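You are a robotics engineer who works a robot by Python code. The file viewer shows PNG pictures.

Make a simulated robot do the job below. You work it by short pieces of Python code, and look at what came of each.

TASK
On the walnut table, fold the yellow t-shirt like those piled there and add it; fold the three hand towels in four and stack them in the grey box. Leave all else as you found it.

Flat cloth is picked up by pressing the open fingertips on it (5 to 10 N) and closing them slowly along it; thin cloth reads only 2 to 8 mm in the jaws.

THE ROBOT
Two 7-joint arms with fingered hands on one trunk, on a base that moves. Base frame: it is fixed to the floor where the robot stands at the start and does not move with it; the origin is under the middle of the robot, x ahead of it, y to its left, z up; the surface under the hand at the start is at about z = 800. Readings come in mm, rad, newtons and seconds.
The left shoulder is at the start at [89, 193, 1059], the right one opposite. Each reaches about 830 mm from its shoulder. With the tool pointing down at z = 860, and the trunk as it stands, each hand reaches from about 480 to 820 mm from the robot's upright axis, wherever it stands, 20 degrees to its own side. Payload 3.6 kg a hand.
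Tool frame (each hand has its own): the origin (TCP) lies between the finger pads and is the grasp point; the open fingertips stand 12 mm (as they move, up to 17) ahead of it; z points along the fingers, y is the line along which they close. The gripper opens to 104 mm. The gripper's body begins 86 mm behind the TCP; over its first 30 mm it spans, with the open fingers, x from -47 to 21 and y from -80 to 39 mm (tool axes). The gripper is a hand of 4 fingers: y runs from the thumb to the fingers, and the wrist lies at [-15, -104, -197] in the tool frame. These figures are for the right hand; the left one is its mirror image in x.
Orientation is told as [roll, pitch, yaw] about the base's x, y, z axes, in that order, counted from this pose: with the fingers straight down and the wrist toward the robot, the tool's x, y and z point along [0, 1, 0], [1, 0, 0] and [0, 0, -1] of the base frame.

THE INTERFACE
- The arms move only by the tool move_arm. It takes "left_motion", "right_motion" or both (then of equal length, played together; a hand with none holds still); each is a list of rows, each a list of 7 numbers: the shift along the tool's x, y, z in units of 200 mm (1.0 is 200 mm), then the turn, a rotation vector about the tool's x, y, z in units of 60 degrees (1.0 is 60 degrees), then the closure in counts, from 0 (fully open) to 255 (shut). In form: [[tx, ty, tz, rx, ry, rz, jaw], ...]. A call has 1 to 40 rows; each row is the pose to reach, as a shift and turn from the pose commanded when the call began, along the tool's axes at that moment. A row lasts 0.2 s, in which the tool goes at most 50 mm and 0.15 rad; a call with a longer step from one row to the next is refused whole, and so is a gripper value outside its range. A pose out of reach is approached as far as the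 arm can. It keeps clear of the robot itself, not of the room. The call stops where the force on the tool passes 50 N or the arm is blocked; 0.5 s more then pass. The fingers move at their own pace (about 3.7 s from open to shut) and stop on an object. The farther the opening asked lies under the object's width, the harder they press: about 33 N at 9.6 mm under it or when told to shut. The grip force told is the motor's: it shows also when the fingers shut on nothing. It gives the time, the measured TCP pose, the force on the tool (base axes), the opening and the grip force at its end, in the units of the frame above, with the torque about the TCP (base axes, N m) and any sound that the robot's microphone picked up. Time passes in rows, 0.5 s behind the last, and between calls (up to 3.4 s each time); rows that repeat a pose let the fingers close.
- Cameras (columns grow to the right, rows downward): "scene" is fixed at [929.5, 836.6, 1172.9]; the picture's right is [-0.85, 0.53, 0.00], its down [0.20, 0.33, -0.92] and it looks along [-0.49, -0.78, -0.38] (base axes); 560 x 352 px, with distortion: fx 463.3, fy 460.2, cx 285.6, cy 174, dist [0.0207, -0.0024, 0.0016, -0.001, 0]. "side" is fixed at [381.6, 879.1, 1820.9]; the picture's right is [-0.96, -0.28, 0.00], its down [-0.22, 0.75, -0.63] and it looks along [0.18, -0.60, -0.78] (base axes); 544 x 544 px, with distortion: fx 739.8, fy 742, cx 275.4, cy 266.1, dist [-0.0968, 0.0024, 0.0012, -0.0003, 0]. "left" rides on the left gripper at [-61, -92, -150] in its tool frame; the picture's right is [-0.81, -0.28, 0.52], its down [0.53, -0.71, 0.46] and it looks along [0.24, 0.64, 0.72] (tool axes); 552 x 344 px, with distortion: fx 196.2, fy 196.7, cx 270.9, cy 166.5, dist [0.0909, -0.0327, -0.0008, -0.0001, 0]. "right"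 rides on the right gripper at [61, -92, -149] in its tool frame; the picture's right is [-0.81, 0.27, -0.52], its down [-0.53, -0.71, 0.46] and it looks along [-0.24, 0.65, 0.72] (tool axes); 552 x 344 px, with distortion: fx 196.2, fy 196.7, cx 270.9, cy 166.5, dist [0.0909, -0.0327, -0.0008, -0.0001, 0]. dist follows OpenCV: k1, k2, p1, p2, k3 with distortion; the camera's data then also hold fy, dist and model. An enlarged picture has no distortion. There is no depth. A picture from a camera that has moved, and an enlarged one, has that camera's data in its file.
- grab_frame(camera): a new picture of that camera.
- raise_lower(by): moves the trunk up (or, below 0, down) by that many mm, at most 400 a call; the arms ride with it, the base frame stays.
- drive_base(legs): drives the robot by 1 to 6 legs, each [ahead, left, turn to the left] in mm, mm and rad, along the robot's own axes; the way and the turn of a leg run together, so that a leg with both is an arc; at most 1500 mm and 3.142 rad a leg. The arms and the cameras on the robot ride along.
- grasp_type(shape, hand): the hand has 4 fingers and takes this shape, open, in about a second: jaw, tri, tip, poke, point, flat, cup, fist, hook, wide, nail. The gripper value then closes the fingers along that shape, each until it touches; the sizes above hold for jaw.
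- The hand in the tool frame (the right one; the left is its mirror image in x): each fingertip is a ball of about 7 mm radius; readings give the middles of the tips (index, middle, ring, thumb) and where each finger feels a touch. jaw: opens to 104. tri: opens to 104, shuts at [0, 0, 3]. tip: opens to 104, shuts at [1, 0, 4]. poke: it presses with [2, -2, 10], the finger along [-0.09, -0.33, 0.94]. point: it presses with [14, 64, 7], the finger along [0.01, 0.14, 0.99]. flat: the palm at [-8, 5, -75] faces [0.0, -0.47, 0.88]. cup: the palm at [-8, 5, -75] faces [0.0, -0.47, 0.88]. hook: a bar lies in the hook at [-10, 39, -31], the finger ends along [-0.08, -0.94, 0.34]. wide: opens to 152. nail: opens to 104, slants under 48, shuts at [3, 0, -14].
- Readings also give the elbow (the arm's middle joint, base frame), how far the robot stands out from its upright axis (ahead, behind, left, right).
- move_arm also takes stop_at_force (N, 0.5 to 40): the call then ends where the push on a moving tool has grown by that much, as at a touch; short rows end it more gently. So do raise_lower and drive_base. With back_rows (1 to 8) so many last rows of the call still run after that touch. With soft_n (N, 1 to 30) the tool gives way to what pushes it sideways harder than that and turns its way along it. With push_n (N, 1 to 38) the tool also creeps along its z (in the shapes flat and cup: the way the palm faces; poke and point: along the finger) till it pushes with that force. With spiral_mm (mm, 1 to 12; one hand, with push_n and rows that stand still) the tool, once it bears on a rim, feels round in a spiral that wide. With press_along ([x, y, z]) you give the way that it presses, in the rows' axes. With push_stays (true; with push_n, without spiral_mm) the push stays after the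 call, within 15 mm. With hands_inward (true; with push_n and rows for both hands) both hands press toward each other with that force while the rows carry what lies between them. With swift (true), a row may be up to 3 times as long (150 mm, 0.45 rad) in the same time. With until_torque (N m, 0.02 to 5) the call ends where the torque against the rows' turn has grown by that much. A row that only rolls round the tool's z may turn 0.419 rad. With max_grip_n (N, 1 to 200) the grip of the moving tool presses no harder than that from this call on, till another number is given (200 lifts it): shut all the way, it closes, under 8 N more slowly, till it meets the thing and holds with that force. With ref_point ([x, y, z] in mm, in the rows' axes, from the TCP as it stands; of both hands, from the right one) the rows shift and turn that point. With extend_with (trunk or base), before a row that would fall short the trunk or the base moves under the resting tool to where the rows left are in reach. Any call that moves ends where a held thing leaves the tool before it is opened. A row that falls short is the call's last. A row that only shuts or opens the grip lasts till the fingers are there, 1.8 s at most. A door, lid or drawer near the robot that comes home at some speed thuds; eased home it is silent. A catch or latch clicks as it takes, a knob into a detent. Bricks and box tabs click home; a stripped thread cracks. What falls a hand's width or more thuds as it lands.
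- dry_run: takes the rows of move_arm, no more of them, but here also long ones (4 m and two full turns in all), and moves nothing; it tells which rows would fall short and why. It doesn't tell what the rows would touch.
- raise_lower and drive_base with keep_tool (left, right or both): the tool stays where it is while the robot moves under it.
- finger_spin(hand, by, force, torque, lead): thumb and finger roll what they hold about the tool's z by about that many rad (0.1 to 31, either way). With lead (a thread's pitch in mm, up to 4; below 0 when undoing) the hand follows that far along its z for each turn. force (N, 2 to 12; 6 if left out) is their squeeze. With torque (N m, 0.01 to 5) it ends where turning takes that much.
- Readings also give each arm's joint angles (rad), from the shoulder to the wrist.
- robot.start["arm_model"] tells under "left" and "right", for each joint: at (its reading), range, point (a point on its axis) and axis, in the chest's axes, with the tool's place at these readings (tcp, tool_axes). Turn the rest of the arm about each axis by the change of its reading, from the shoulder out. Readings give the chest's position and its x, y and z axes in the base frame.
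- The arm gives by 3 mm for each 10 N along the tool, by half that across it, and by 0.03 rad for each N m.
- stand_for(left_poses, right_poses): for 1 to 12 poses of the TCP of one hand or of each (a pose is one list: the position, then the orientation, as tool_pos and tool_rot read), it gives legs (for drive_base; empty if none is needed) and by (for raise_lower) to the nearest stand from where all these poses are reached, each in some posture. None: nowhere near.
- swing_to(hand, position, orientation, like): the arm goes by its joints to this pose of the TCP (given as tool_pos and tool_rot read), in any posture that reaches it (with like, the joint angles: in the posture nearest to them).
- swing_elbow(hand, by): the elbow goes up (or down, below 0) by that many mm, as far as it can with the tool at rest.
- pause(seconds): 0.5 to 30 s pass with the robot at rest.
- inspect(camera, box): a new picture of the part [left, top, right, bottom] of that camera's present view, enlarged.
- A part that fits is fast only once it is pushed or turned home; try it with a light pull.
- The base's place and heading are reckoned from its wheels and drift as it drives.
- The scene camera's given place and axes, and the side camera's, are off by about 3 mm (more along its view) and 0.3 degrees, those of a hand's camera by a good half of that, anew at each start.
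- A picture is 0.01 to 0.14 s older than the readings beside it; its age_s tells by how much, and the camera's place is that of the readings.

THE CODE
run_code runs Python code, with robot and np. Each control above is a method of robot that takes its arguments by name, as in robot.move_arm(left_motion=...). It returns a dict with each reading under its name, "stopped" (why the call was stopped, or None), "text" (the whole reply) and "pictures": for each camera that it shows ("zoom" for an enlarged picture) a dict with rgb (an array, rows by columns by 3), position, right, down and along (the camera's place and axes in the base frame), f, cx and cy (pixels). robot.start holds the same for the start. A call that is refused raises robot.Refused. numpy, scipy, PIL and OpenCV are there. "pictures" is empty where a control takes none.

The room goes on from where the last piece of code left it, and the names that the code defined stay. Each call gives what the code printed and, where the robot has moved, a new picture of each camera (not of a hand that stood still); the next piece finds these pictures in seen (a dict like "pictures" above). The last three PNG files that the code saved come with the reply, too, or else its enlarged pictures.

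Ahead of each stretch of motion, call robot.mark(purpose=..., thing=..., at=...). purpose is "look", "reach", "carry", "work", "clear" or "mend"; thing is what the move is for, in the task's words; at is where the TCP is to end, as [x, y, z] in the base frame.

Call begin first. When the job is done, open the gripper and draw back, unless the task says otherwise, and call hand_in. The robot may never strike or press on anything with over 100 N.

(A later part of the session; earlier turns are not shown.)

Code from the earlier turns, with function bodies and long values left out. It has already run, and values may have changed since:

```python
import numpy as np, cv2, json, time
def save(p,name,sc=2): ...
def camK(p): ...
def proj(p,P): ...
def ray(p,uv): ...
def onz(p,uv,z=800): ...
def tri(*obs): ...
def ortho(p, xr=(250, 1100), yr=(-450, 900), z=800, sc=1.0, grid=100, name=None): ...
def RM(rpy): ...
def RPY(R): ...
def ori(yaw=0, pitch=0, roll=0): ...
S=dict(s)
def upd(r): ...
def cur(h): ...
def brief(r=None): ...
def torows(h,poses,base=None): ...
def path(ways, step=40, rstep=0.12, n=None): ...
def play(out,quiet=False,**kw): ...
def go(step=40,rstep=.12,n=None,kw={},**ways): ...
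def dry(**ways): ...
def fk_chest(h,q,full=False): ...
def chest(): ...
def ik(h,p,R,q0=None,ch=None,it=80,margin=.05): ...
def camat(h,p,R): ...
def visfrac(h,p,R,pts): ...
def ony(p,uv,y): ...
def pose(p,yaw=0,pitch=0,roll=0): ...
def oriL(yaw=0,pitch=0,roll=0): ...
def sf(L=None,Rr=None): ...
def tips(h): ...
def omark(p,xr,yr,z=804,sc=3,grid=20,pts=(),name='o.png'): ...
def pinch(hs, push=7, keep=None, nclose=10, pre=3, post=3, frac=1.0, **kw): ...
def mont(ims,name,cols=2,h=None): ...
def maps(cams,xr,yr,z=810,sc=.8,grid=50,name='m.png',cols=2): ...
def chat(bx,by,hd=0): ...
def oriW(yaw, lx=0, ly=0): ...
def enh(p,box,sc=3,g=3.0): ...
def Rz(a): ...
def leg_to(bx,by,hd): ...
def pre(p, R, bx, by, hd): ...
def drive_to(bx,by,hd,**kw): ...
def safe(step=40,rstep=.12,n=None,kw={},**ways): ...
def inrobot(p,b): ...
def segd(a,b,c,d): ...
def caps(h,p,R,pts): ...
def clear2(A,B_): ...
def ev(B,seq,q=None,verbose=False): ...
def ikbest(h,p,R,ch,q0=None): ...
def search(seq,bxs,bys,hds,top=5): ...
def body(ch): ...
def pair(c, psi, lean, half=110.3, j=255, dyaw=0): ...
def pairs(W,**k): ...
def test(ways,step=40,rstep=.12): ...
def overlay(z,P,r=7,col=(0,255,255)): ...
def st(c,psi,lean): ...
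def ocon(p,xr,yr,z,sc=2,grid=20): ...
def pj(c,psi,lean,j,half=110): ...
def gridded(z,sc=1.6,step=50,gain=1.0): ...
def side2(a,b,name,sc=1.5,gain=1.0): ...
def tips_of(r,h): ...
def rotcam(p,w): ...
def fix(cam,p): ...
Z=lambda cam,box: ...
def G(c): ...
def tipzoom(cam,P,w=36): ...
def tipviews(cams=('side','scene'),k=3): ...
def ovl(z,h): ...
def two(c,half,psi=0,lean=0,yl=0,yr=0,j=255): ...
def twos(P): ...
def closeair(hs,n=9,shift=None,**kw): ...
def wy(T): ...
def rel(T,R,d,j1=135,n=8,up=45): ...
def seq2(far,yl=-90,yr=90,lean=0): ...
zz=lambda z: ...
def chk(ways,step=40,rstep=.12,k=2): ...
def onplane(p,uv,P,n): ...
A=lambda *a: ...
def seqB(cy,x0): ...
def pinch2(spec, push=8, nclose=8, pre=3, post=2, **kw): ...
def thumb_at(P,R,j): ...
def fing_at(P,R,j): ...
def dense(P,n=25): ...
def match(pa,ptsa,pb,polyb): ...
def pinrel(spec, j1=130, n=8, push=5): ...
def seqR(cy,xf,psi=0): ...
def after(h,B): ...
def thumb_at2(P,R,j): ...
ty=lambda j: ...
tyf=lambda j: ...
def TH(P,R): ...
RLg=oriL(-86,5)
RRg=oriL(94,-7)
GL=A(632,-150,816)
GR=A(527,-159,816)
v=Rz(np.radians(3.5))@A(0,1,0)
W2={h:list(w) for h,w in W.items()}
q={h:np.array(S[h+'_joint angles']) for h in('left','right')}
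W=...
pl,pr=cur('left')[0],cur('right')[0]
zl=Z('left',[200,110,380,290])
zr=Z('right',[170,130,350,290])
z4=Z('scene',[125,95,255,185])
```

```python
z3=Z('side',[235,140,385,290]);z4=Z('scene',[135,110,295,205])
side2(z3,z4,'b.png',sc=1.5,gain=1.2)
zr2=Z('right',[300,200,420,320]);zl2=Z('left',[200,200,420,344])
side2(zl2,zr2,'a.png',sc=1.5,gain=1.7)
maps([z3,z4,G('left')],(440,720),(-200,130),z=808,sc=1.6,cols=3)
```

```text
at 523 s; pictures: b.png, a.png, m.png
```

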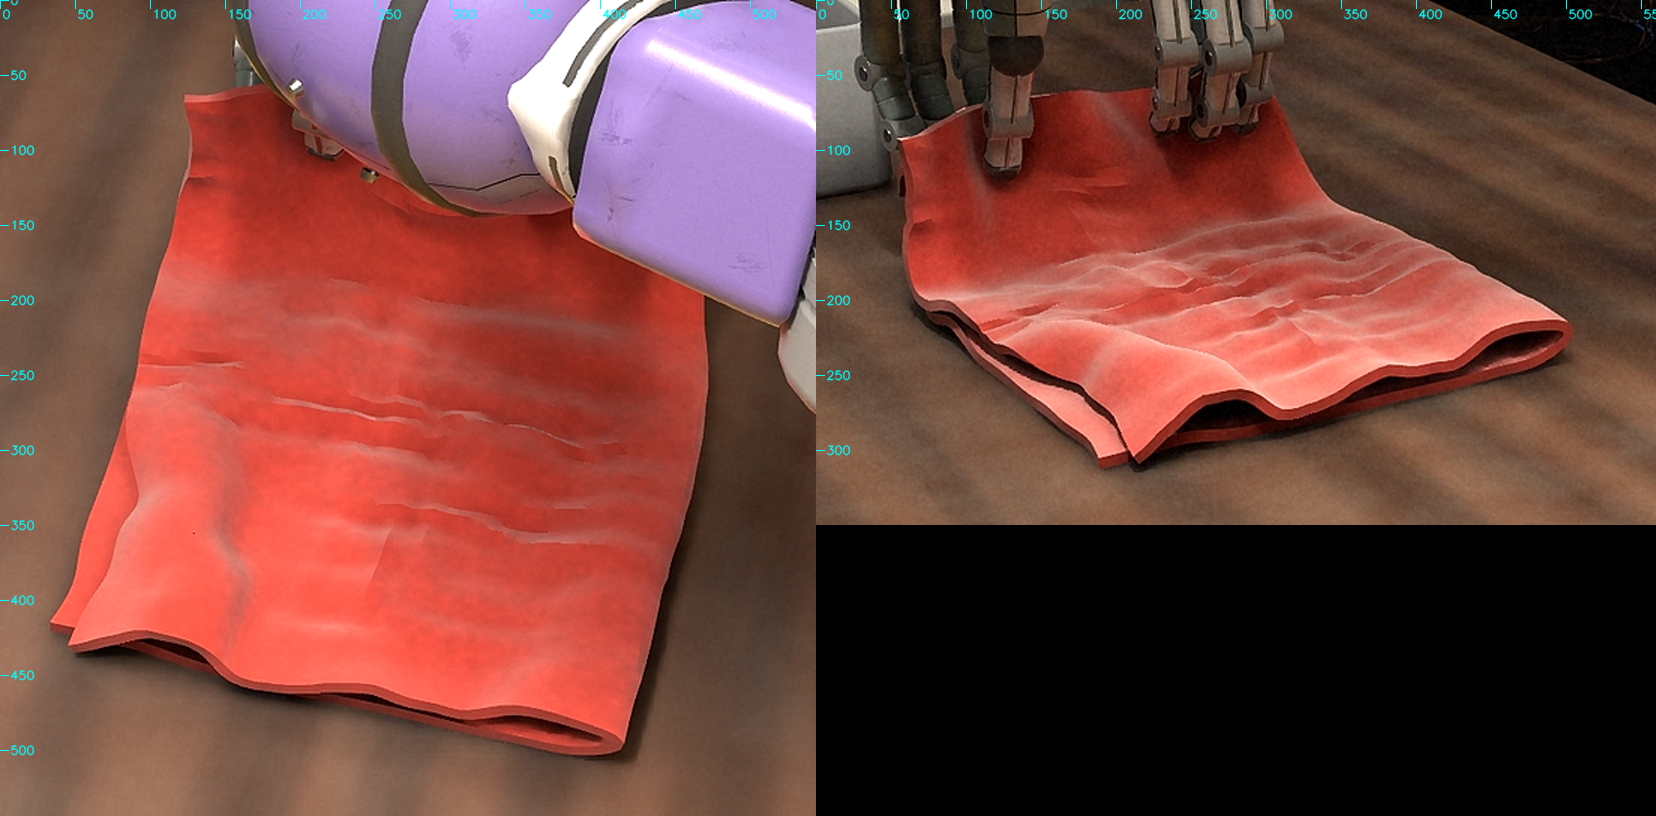

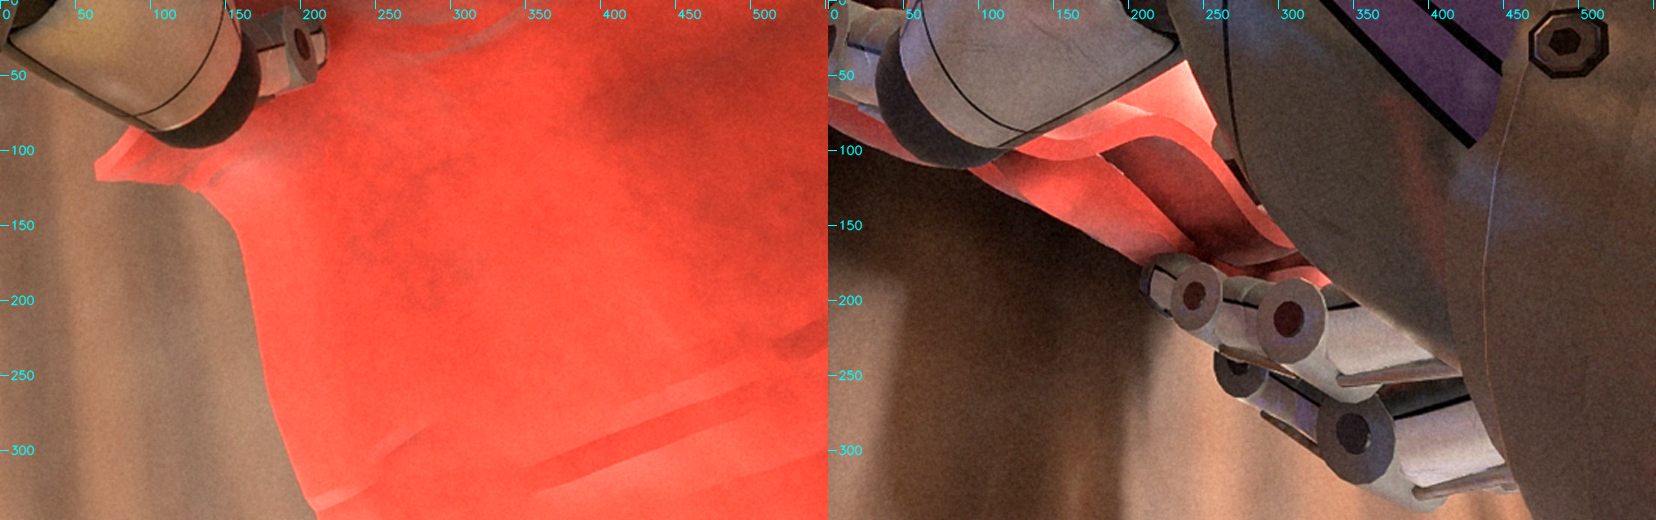

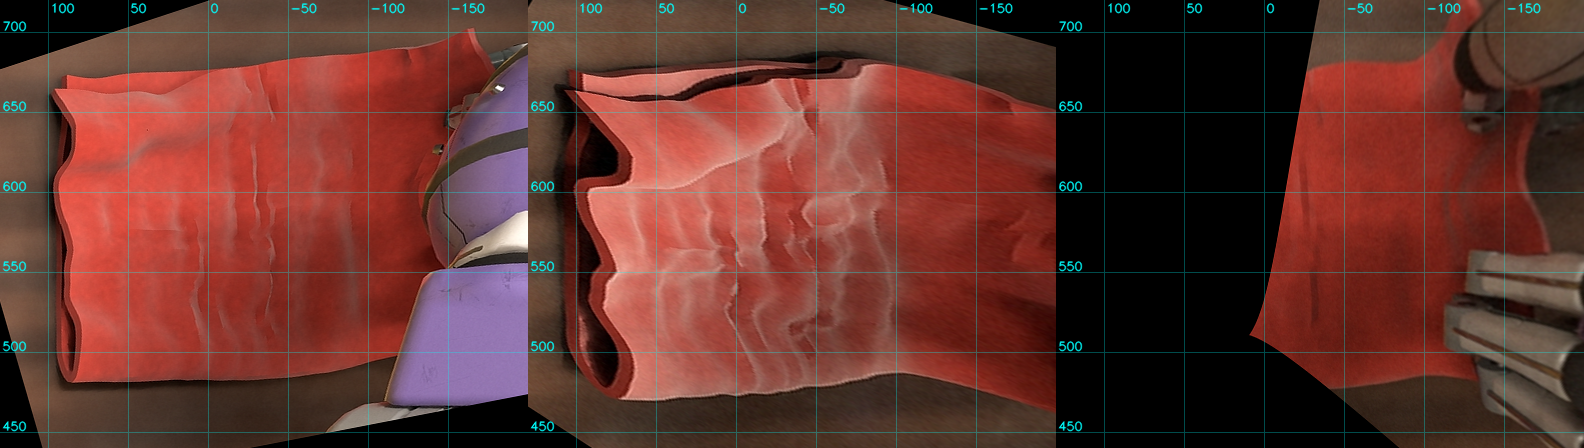

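```python
W={'left':[],'right':[]}
for u,y,z in[(.15,-95,880),(.3,-62,901),(.6,-10,907),(.85,30,880),(1,52,838)]:
    W['left'].append((A(629.6-7.6*u,y,z),oriL(-86-3*u,3-3*u),255))
    W['right'].append((A(525-8*u,y-9*(1-u)-1,z+1),oriL(94-3*u,-5+3*u),255))
c=chk(W,step=18,k=1);print(c)
robot.mark(purpose='work',thing='red hand towel',at=[570,52,838])
r=safe(step=18,**W);brief()
z3=Z('side',[235,160,385,300]);z4=Z('scene',[150,120,300,210])
side2(z3,z4,'b.png',sc=1.5,gain=1.2)
```

```text
(15, (0, 11, 962), 'every row is in reach\nleft fingertips at the last pose, as now bent (base frame): [[616.0, 40.0, 833.0], [632.0, 40.0, 834.0], [650.0, 46.0, 837.0], [620.0, 58.0, 836.0]]\nright fingertips at the last pose, as now bent (base frame): [[510.0, 62.0, 836.0], [528.0, 62.0, 836.0], [545.0, 57.0, 840.0], [515.0, 47.0, 839.0]]')
t 526.8 stopped None base [-1.9, -59.2, -0.004] trunk [-295.0, 241.0]
  left [621.9, 52.6, 837.1] [0.1, -0.1, -89.3] F [-1.1, 0.1, 0.8] w 9.0 g 18.0 elb [368.0, 259.0, 1079.0]
  right [516.8, 51.0, 840.2] [0.0, -2.2, 91.0] F [0.7, 0.1, 0.1] w 6.9 g 17.6 elb [387.0, -310.0, 1033.0]
at 528 s; pictures: scene, right, left, side, b.png
```

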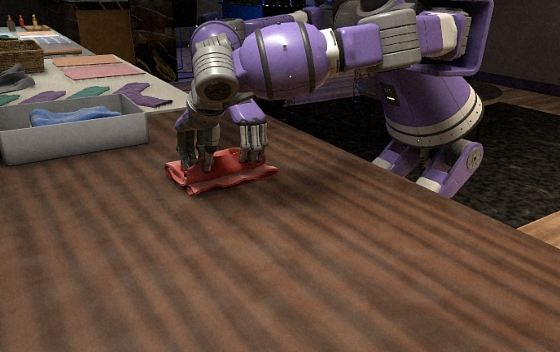

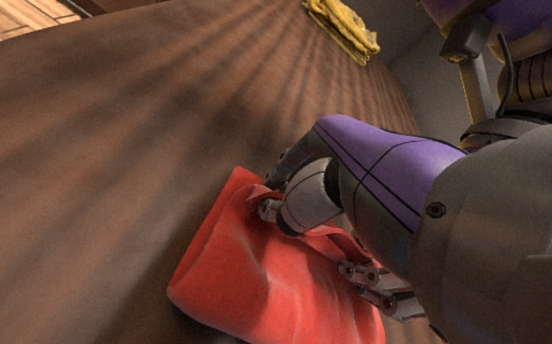

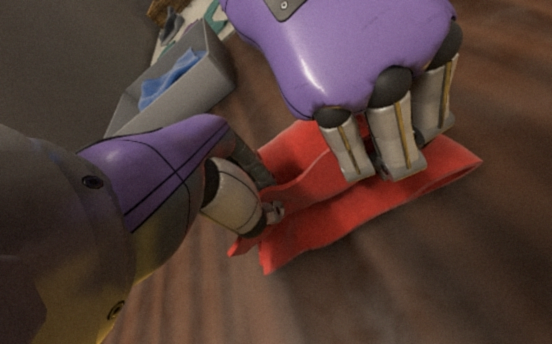

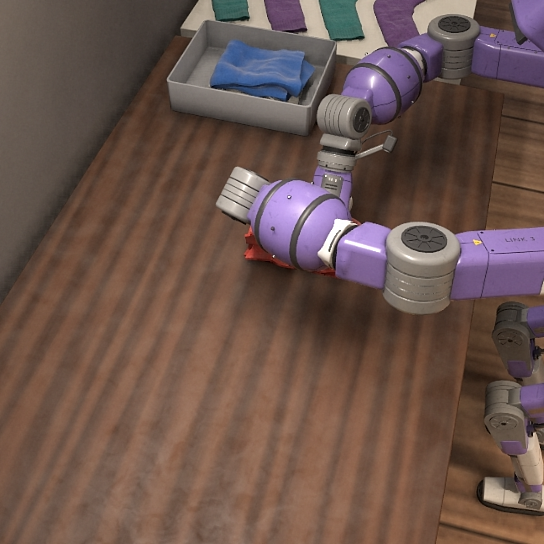

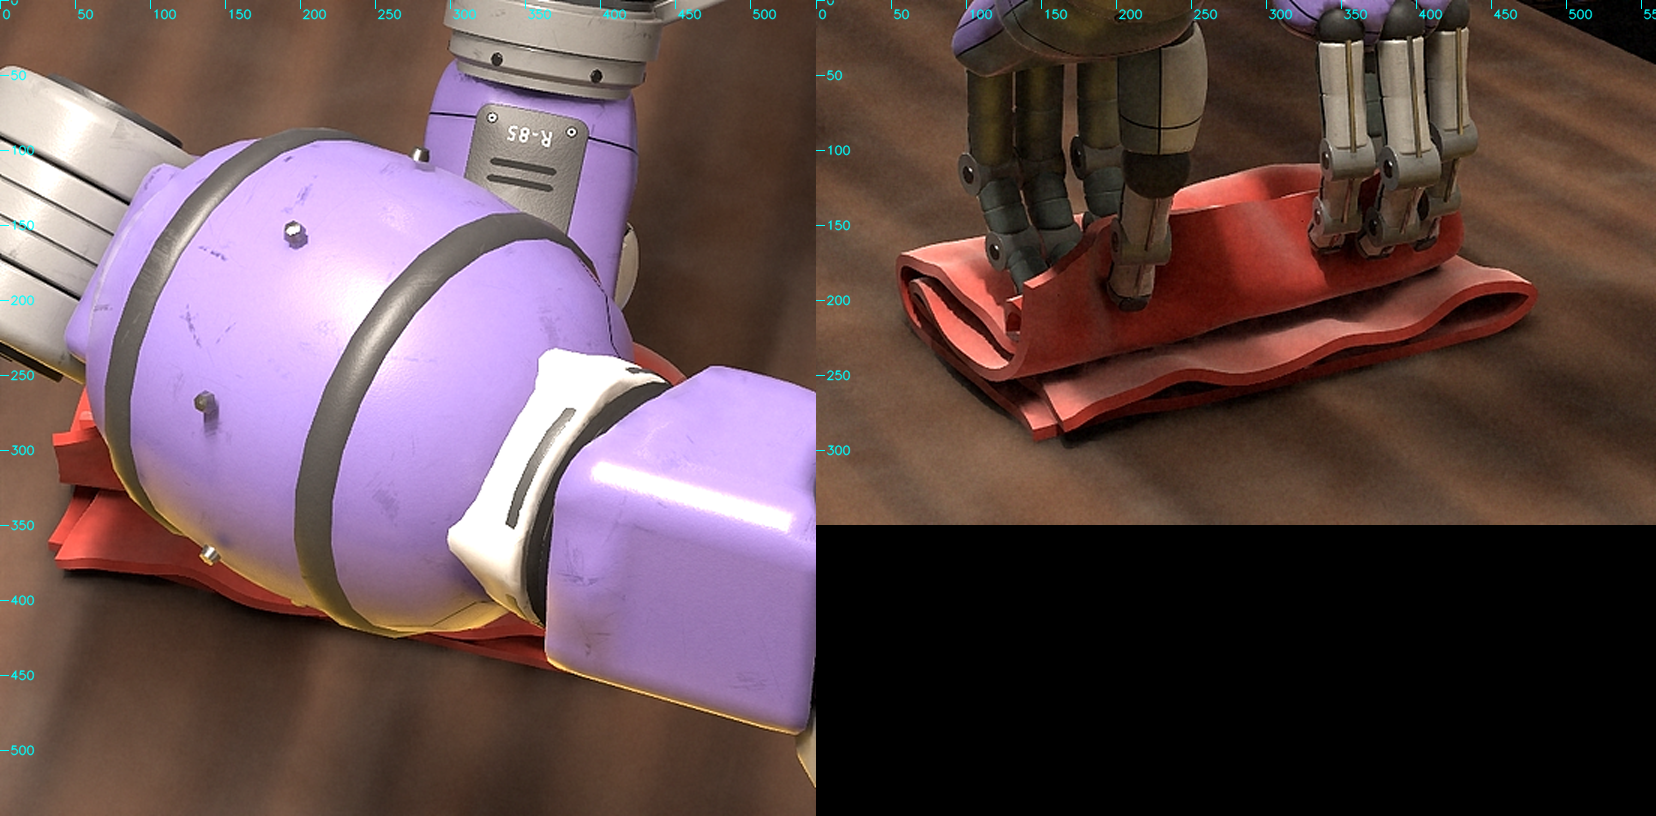

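```python
robot.mark(purpose='clear',thing='red hand towel',at=[570,74,885])
out={}
for h in('left','right'):
    p,R=cur(h);out[h]=rel(p-zz(2 if h=='left' else 4),R,A(0,23,0),j1=128,n=8,up=50)
r=play(out,quiet=True);brief()
z3=Z('side',[235,160,385,300]);z4=Z('scene',[150,120,300,210])
side2(z3,z4,'b.png',sc=1.5,gain=1.2)
maps([G('left'),G('right'),z4],(440,720),(-100,160),z=822,sc=1.8,cols=3)
```

```text
t 531.0 stopped None base [-1.9, -59.2, -0.004] trunk [-295.0, 241.0]
  left [622.5, 75.3, 888.0] [0.1, -0.1, -89.2] F [-0.2, 0.1, -0.3] w 48.5 g 0.2 elb [361.0, 269.0, 1102.0]
  right [516.8, 74.4, 889.1] [0.0, -2.3, 91.0] F [0.3, -0.1, 0.1] w 49.9 g 0.1 elb [392.0, -288.0, 1055.0]
at 531 s; pictures: scene, right, left, side, b.png, m.png
```

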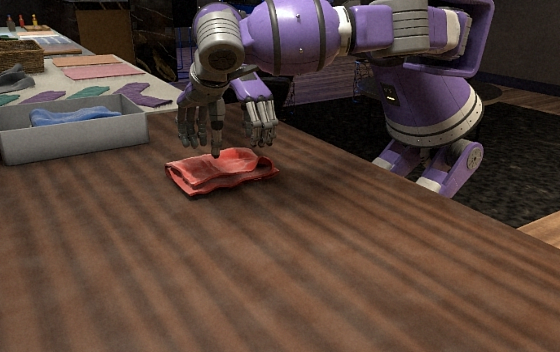

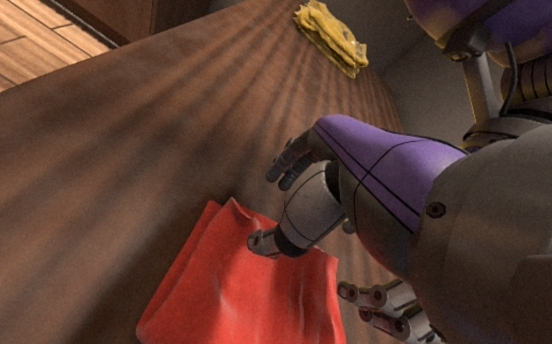

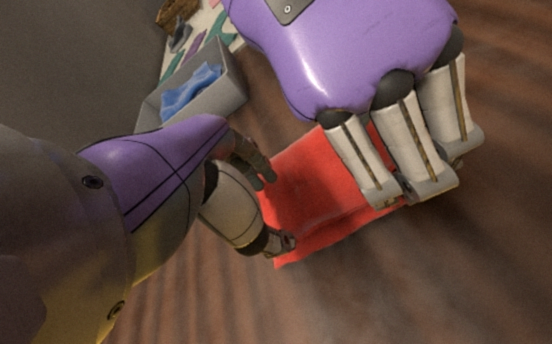

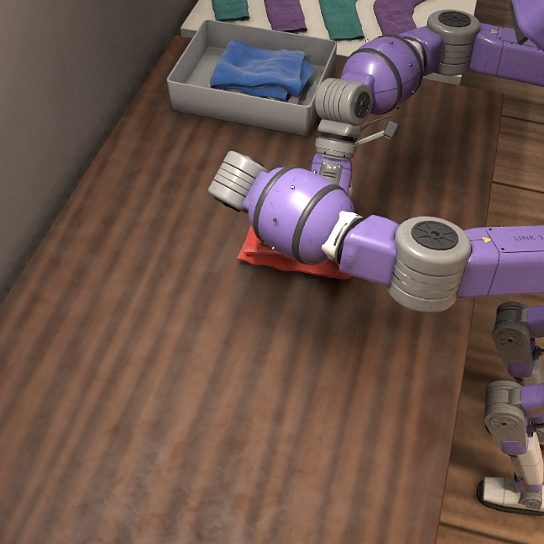

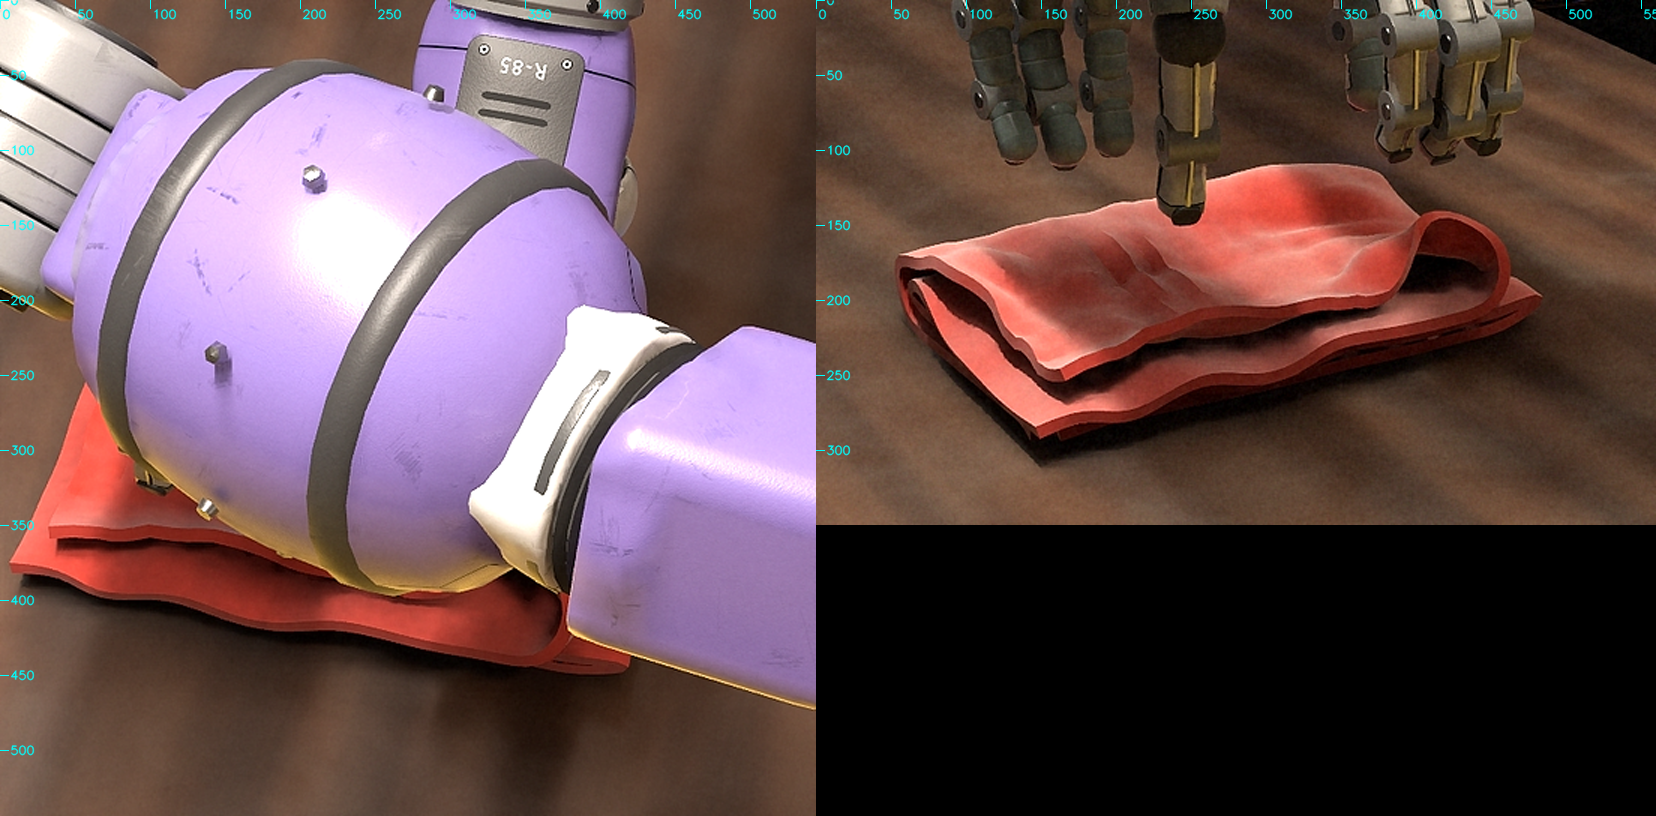

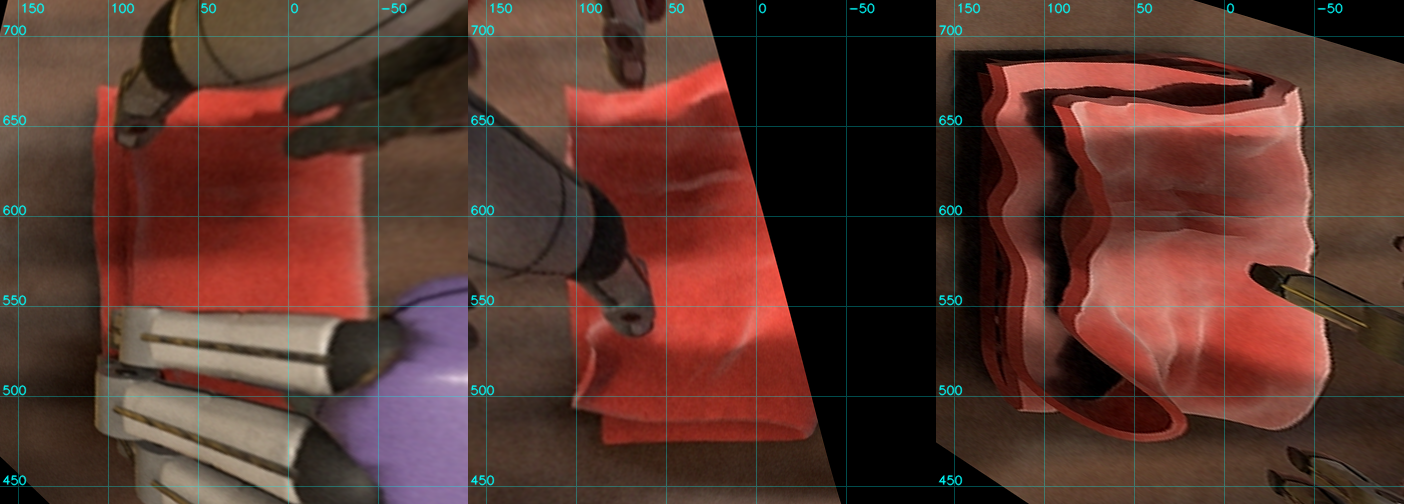

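```python
RP=oriL(90,-12);GP=A(572,-24,820)
W={'left':[(A(622,130,925),oriL(-75,0),120),(A(590,210,980),oriL(-45,0),100),(A(560,250,1010),oriL(-25,0),80),(A(555,255,1015),oriL(-22,0),75)],
   'right':[(A(522,50,895),oriL(91,-4),129),(A(552,-10,885),oriL(90,-9),130),(GP+A(-1,-1,32),RP,130),(GP+zz(4),RP,130)]}
c=chk(W,step=28,k=1);print(c)
robot.mark(purpose='reach',thing='red hand towel',at=(GP+zz(4)).tolist())
r=safe(step=28,**W);brief()
print(np.round(tips('right')))
z3=Z('side',[235,150,385,290]);z4=Z('scene',[150,120,300,210])
side2(z3,z4,'b.png',sc=1.5,gain=1.2)
zr=Z('right',[150,130,380,320]);mont([gridded(zr,1.5,gain=1.4),ortho(z3,(440,720),(-100,160),822,1.8,50)],'a.png')
```

```text
(12, (1, 19, 927), 'left hand would fall short: row 10, 11, 12 (row 10: joint 1, 7 at its end (1 is at the shoulder); short by 5.0 mm and 0.035 rad; another posture of the arm reaches the last pose; with extend_with the robot looks for a place from which the rows are in reach)\nleft fingertips at the last pose, as now bent (base frame): [[582.0, 238.0, 1011.0], [590.0, 253.0, 1010.0], [596.0, 269.0, 1014.0], [524.0, 267.0, 1012.0]]\nright fingertips at the last pose, as now bent (base frame): [[566.0, 9.0, 827.0], [583.0, 9.0, 827.0], [600.0, 8.0, 830.0], [573.0, -57.0, 814.0]]')
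Traceback (most recent call last):
  File "code245", line 6, in <module>
    r=safe(step=28,**W);brief()
  File "code31", line 22, in safe
    raise RuntimeError(r['text'])
RuntimeError: left hand would fall short: row 10, 11, 12 (row 10: joint 1, 7 at its end (1 is at the shoulder); short by 5.0 mm and 0.035 rad; another posture of the arm reaches the last pose; with extend_with the robot looks for a place from which the rows are in reach)
left fingertips at the last pose, as now bent (base frame): [[582.0, 238.0, 1011.0], [590.0, 253.0, 1010.0], [596.0, 269.0, 1014.0], [524.0, 267.0, 1012.0]]
right fingertips at the last pose, as now bent (base frame): [[566.0, 9.0, 827.0], [583.0, 9.0, 827.0], [600.0, 8.0, 830.0], [573.0, -57.0, 814.0]]
at 531 s; pictures: scene, side
```

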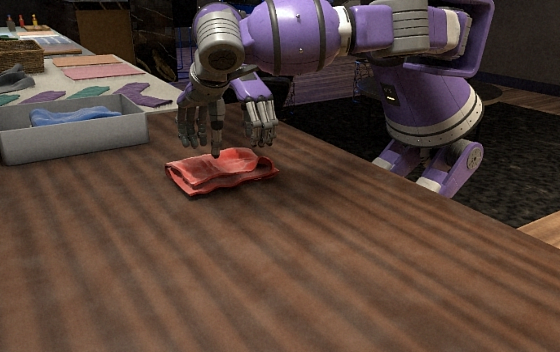

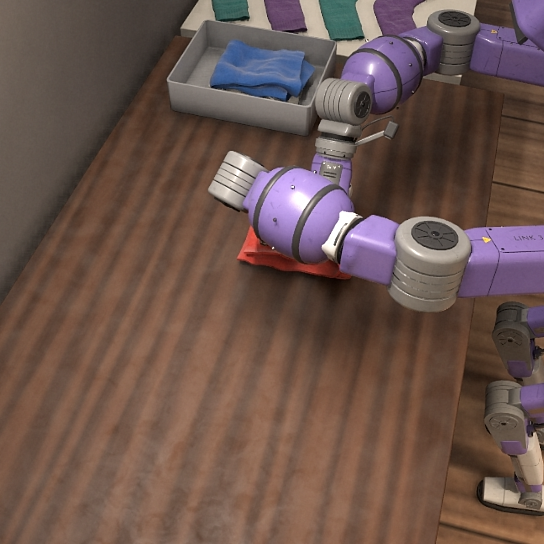

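```python
for yw,pt,z in[(-40,-15,975),(-50,-15,970),(-60,-10,960)]:
    W['left']=[(A(618,135,922),oriL(-80,-3),120),(A(590,220,955),oriL((yw-80)/2,pt*.7),100),(A(560,280,z-3),oriL(yw-2,pt),80),(A(556,286,z),oriL(yw,pt),75)]
    c=chk(W,step=28,k=1);print(yw,c[:2],c[2][:60])
    if 'every row is in reach' in c[2]: break
robot.mark(purpose='reach',thing='red hand towel',at=(GP+zz(4)).tolist())
r=safe(step=28,**W);brief()
print(np.round(tips('right')))
z3=Z('side',[235,150,385,290]);z4=Z('scene',[150,120,300,210])
side2(z3,z4,'b.png',sc=1.5,gain=1.2)
zr=Z('right',[150,130,380,320]);mont([gridded(zr,1.5,gain=1.4),ortho(z3,(440,720),(-100,160),822,1.8,50)],'a.png')
```

```text
-40 (11, (1, 18, 927)) every row is in reach
left fingertips at the last pose, as n
t 533.6 stopped None base [-1.9, -59.3, -0.004] trunk [-295.0, 241.0]
  left [556.4, 285.9, 974.6] [-0.2, -15.0, -39.6] F [0.1, -0.3, 0.1] w 75.7 g 0.0 elb [165.0, 433.0, 1099.0]
  right [572.1, -24.5, 823.9] [0.1, -11.7, 90.1] F [0.0, 0.1, 0.4] w 49.9 g 0.0 elb [369.0, -356.0, 994.0]
[[566.   9. 827.]
 [583.   8. 827.]
 [600.   8. 830.]
 [574. -57. 815.]]
at 534 s; pictures: scene, right, left, side, b.png, a.png
```

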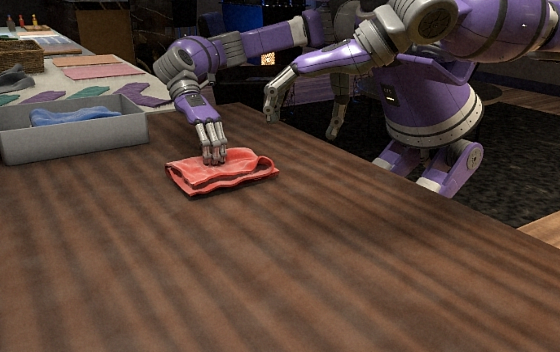

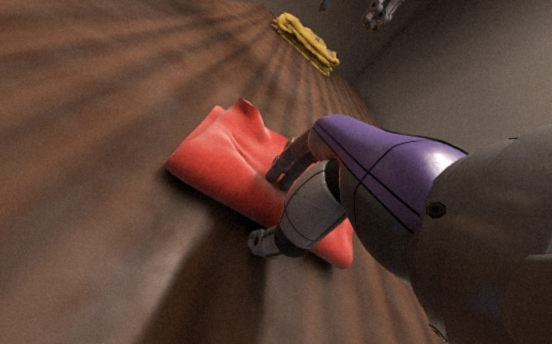

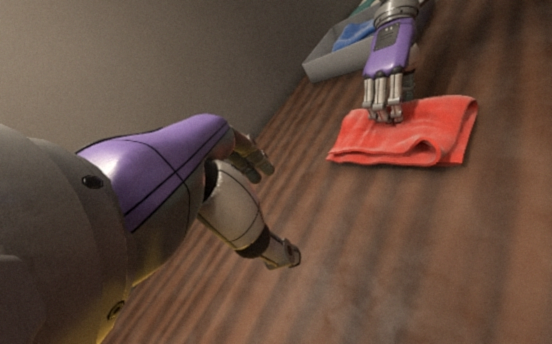

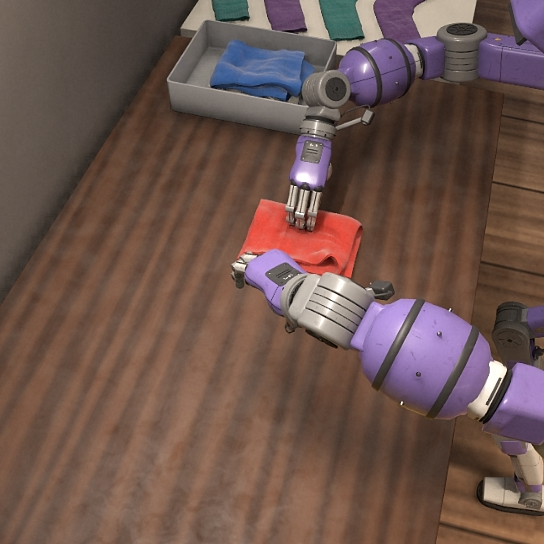

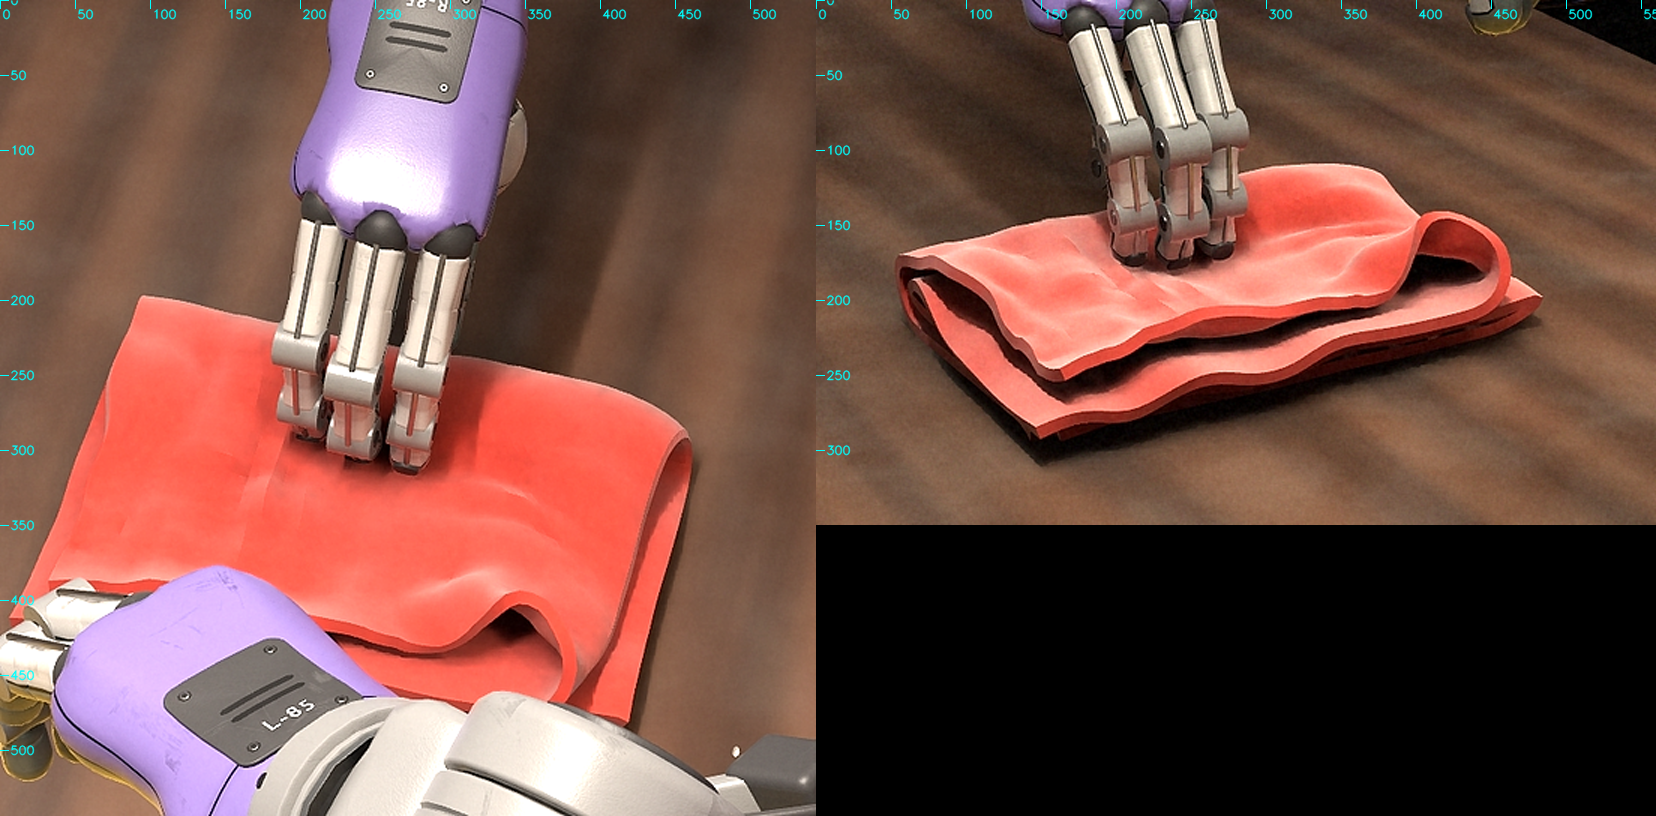

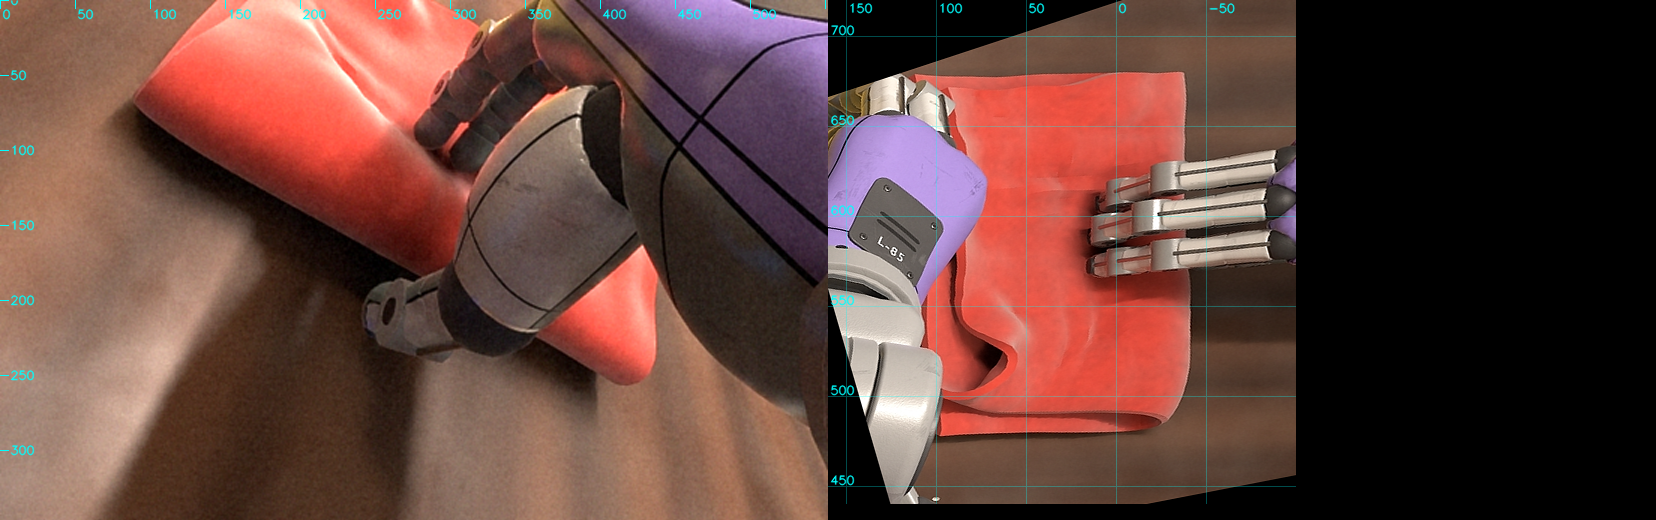

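```python
robot.mark(purpose='carry',thing='red hand towel',at=[575,-10,1020])
r=pinch(['right'],push=5.5,keep={'right':.8},nclose=9,pre=3,post=3,quiet=True,max_grip_n=20)
print(np.round(tips('right')))
p=cur('right')[0]
if S['right_gripper_width']>8:
    r=safe(step=22,right=[(p+A(0,4,25),RP,255),(p+A(0,25,90),oriL(90,-16),255),(p+A(0,25,150),oriL(90,-22),255),(A(p[0],p[1],1022),oriL(90,-26),255)]);brief()
z3=Z('side',[225,100,385,290]);z4=Z('scene',[130,30,300,200])
side2(z3,z4,'b.png',sc=1.5,gain=1.2)
```

```text
t 537.1 stopped None base [-1.9, -59.3, -0.004] trunk [-295.0, 241.0]
  left [555.4, 285.7, 975.1] [-0.2, -15.0, -39.7] F [-0.1, -0.3, -0.1] w 75.7 g 0.1 elb [165.0, 433.0, 1099.0]
  right [572.0, -5.1, 822.3] [-0.1, -12.0, 90.3] F [-0.3, 0.2, 7.1] w 5.1 g 19.8 elb [372.0, -342.0, 991.0]
[[569.   4. 820.]
 [583.   3. 819.]
 [601.  -2. 822.]
 [574. -18. 817.]]
at 537 s; pictures: scene, right, side, b.png
```

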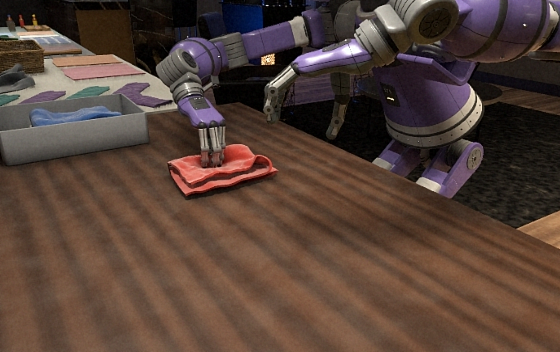

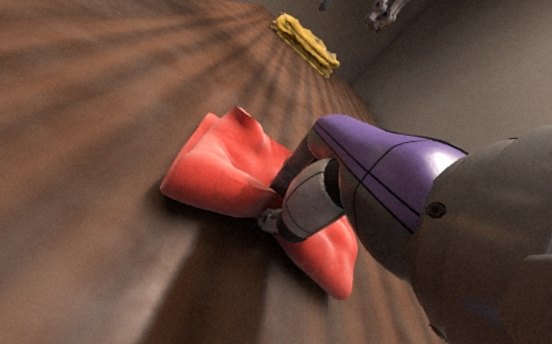

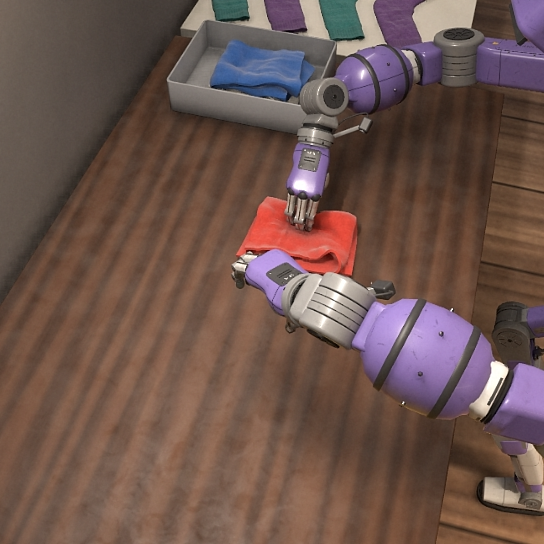

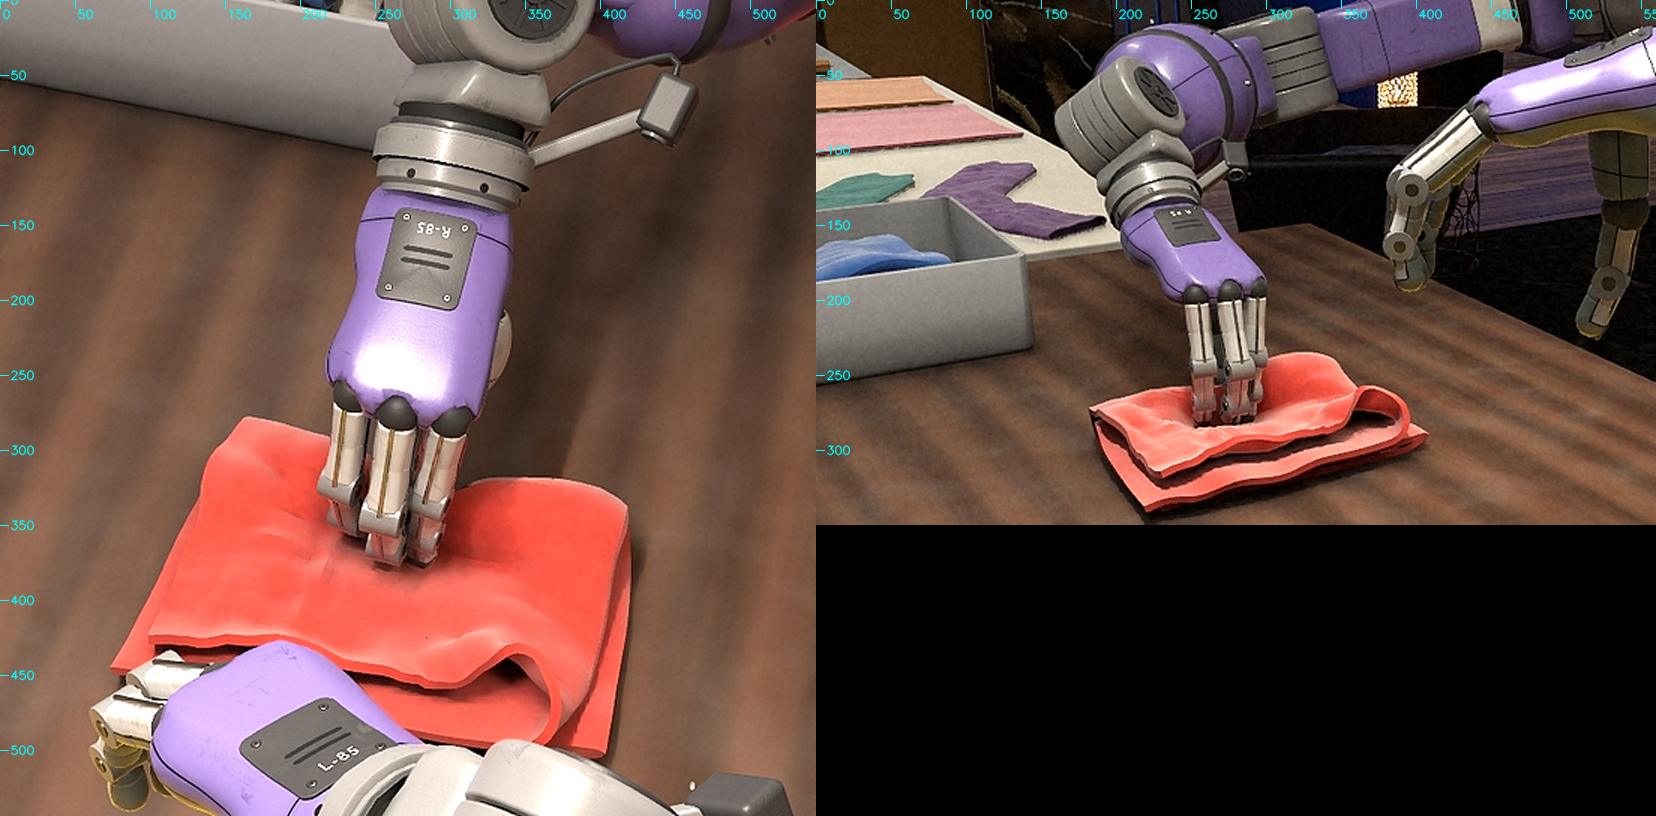

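```python
zr=Z('right',[220,160,330,260]);zc=Z('scene',[180,135,250,185]);zl=Z('left',[345,85,435,150])
mont([gridded(zr,1.4,gain=1.5),gridded(zc,1.4,gain=1.3),gridded(zl,1.4,gain=1.3),gridded({'rgb':overlay(zr,tips('right'))},1.4,gain=1.5)],'a.png')
print(S['right_fingertips'],S['text'][:1500])
```

```text
[[3.2, 8.7, 3.8], [-11.2, 7.5, 4.6], [-29.0, 2.6, 0.8], [-1.7, -13.4, 2.2]] time: 537.1
left_tool_pos: [555.4, 285.7, 975.1]
left_tool_rot: [-0.003, -0.262, -0.693]
left_wrist_force: [-0.1, -0.3, -0.1]
left_mean force: [-0.18, -0.28, 0.01]
left_wrist_torque: [0.03, -0.01, 0.04]
left_gripper_width: 75.7
left_gripper_force: 0.1
left_shape: jaw
left_fingertips: [[-6.6, 42.6, 4.2], [11.0, 43.5, 3.7], [28.2, 43.7, 0.3], [0.2, -44.5, 3.0]]
left_joint angles: [2.677, 1.368, -1.934, 1.614, -1.004, 0.901, 2.546]
left_elbow: [165.0, 433.0, 1099.0]
right_tool_pos: [572.0, -5.1, 822.3]
right_tool_rot: [-0.002, -0.209, 1.576]
right_wrist_force: [-0.3, 0.2, 7.1]
right_mean force: [0.17, 0.95, 7.08]
right_wrist_torque: [0.06, -0.03, 0.07]
right_gripper_width: 5.1
right_gripper_force: 19.8
right_shape: jaw
right_fingertips: [[3.2, 8.7, 3.8], [-11.2, 7.5, 4.6], [-29.0, 2.6, 0.8], [-1.7, -13.4, 2.2]]
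right_joint angles: [1.904, 0.38, -1.344, 1.243, 1.943, -1.011, -0.929]
right_elbow: [372.0, -342.0, 991.0]
right joints allow a turn about the tool's z of: [3.491, -0.873]
trunk travel left (down, up): [-295.0, 241.0]
robot x, y, heading: [-1.9, -59.3, -0.004]
stands out: [650.0, 290.0, 580.0, 360.0]
chest position: [64.4, -59.7, 1076.2]
chest axes: [[0.8239, -0.0002, -0.5667], [0.0002, 1.0, 0.0], [0.5667, -0.0001, 0.8239]]
stops so far: 1
at 537 s; pictures: a.png
```

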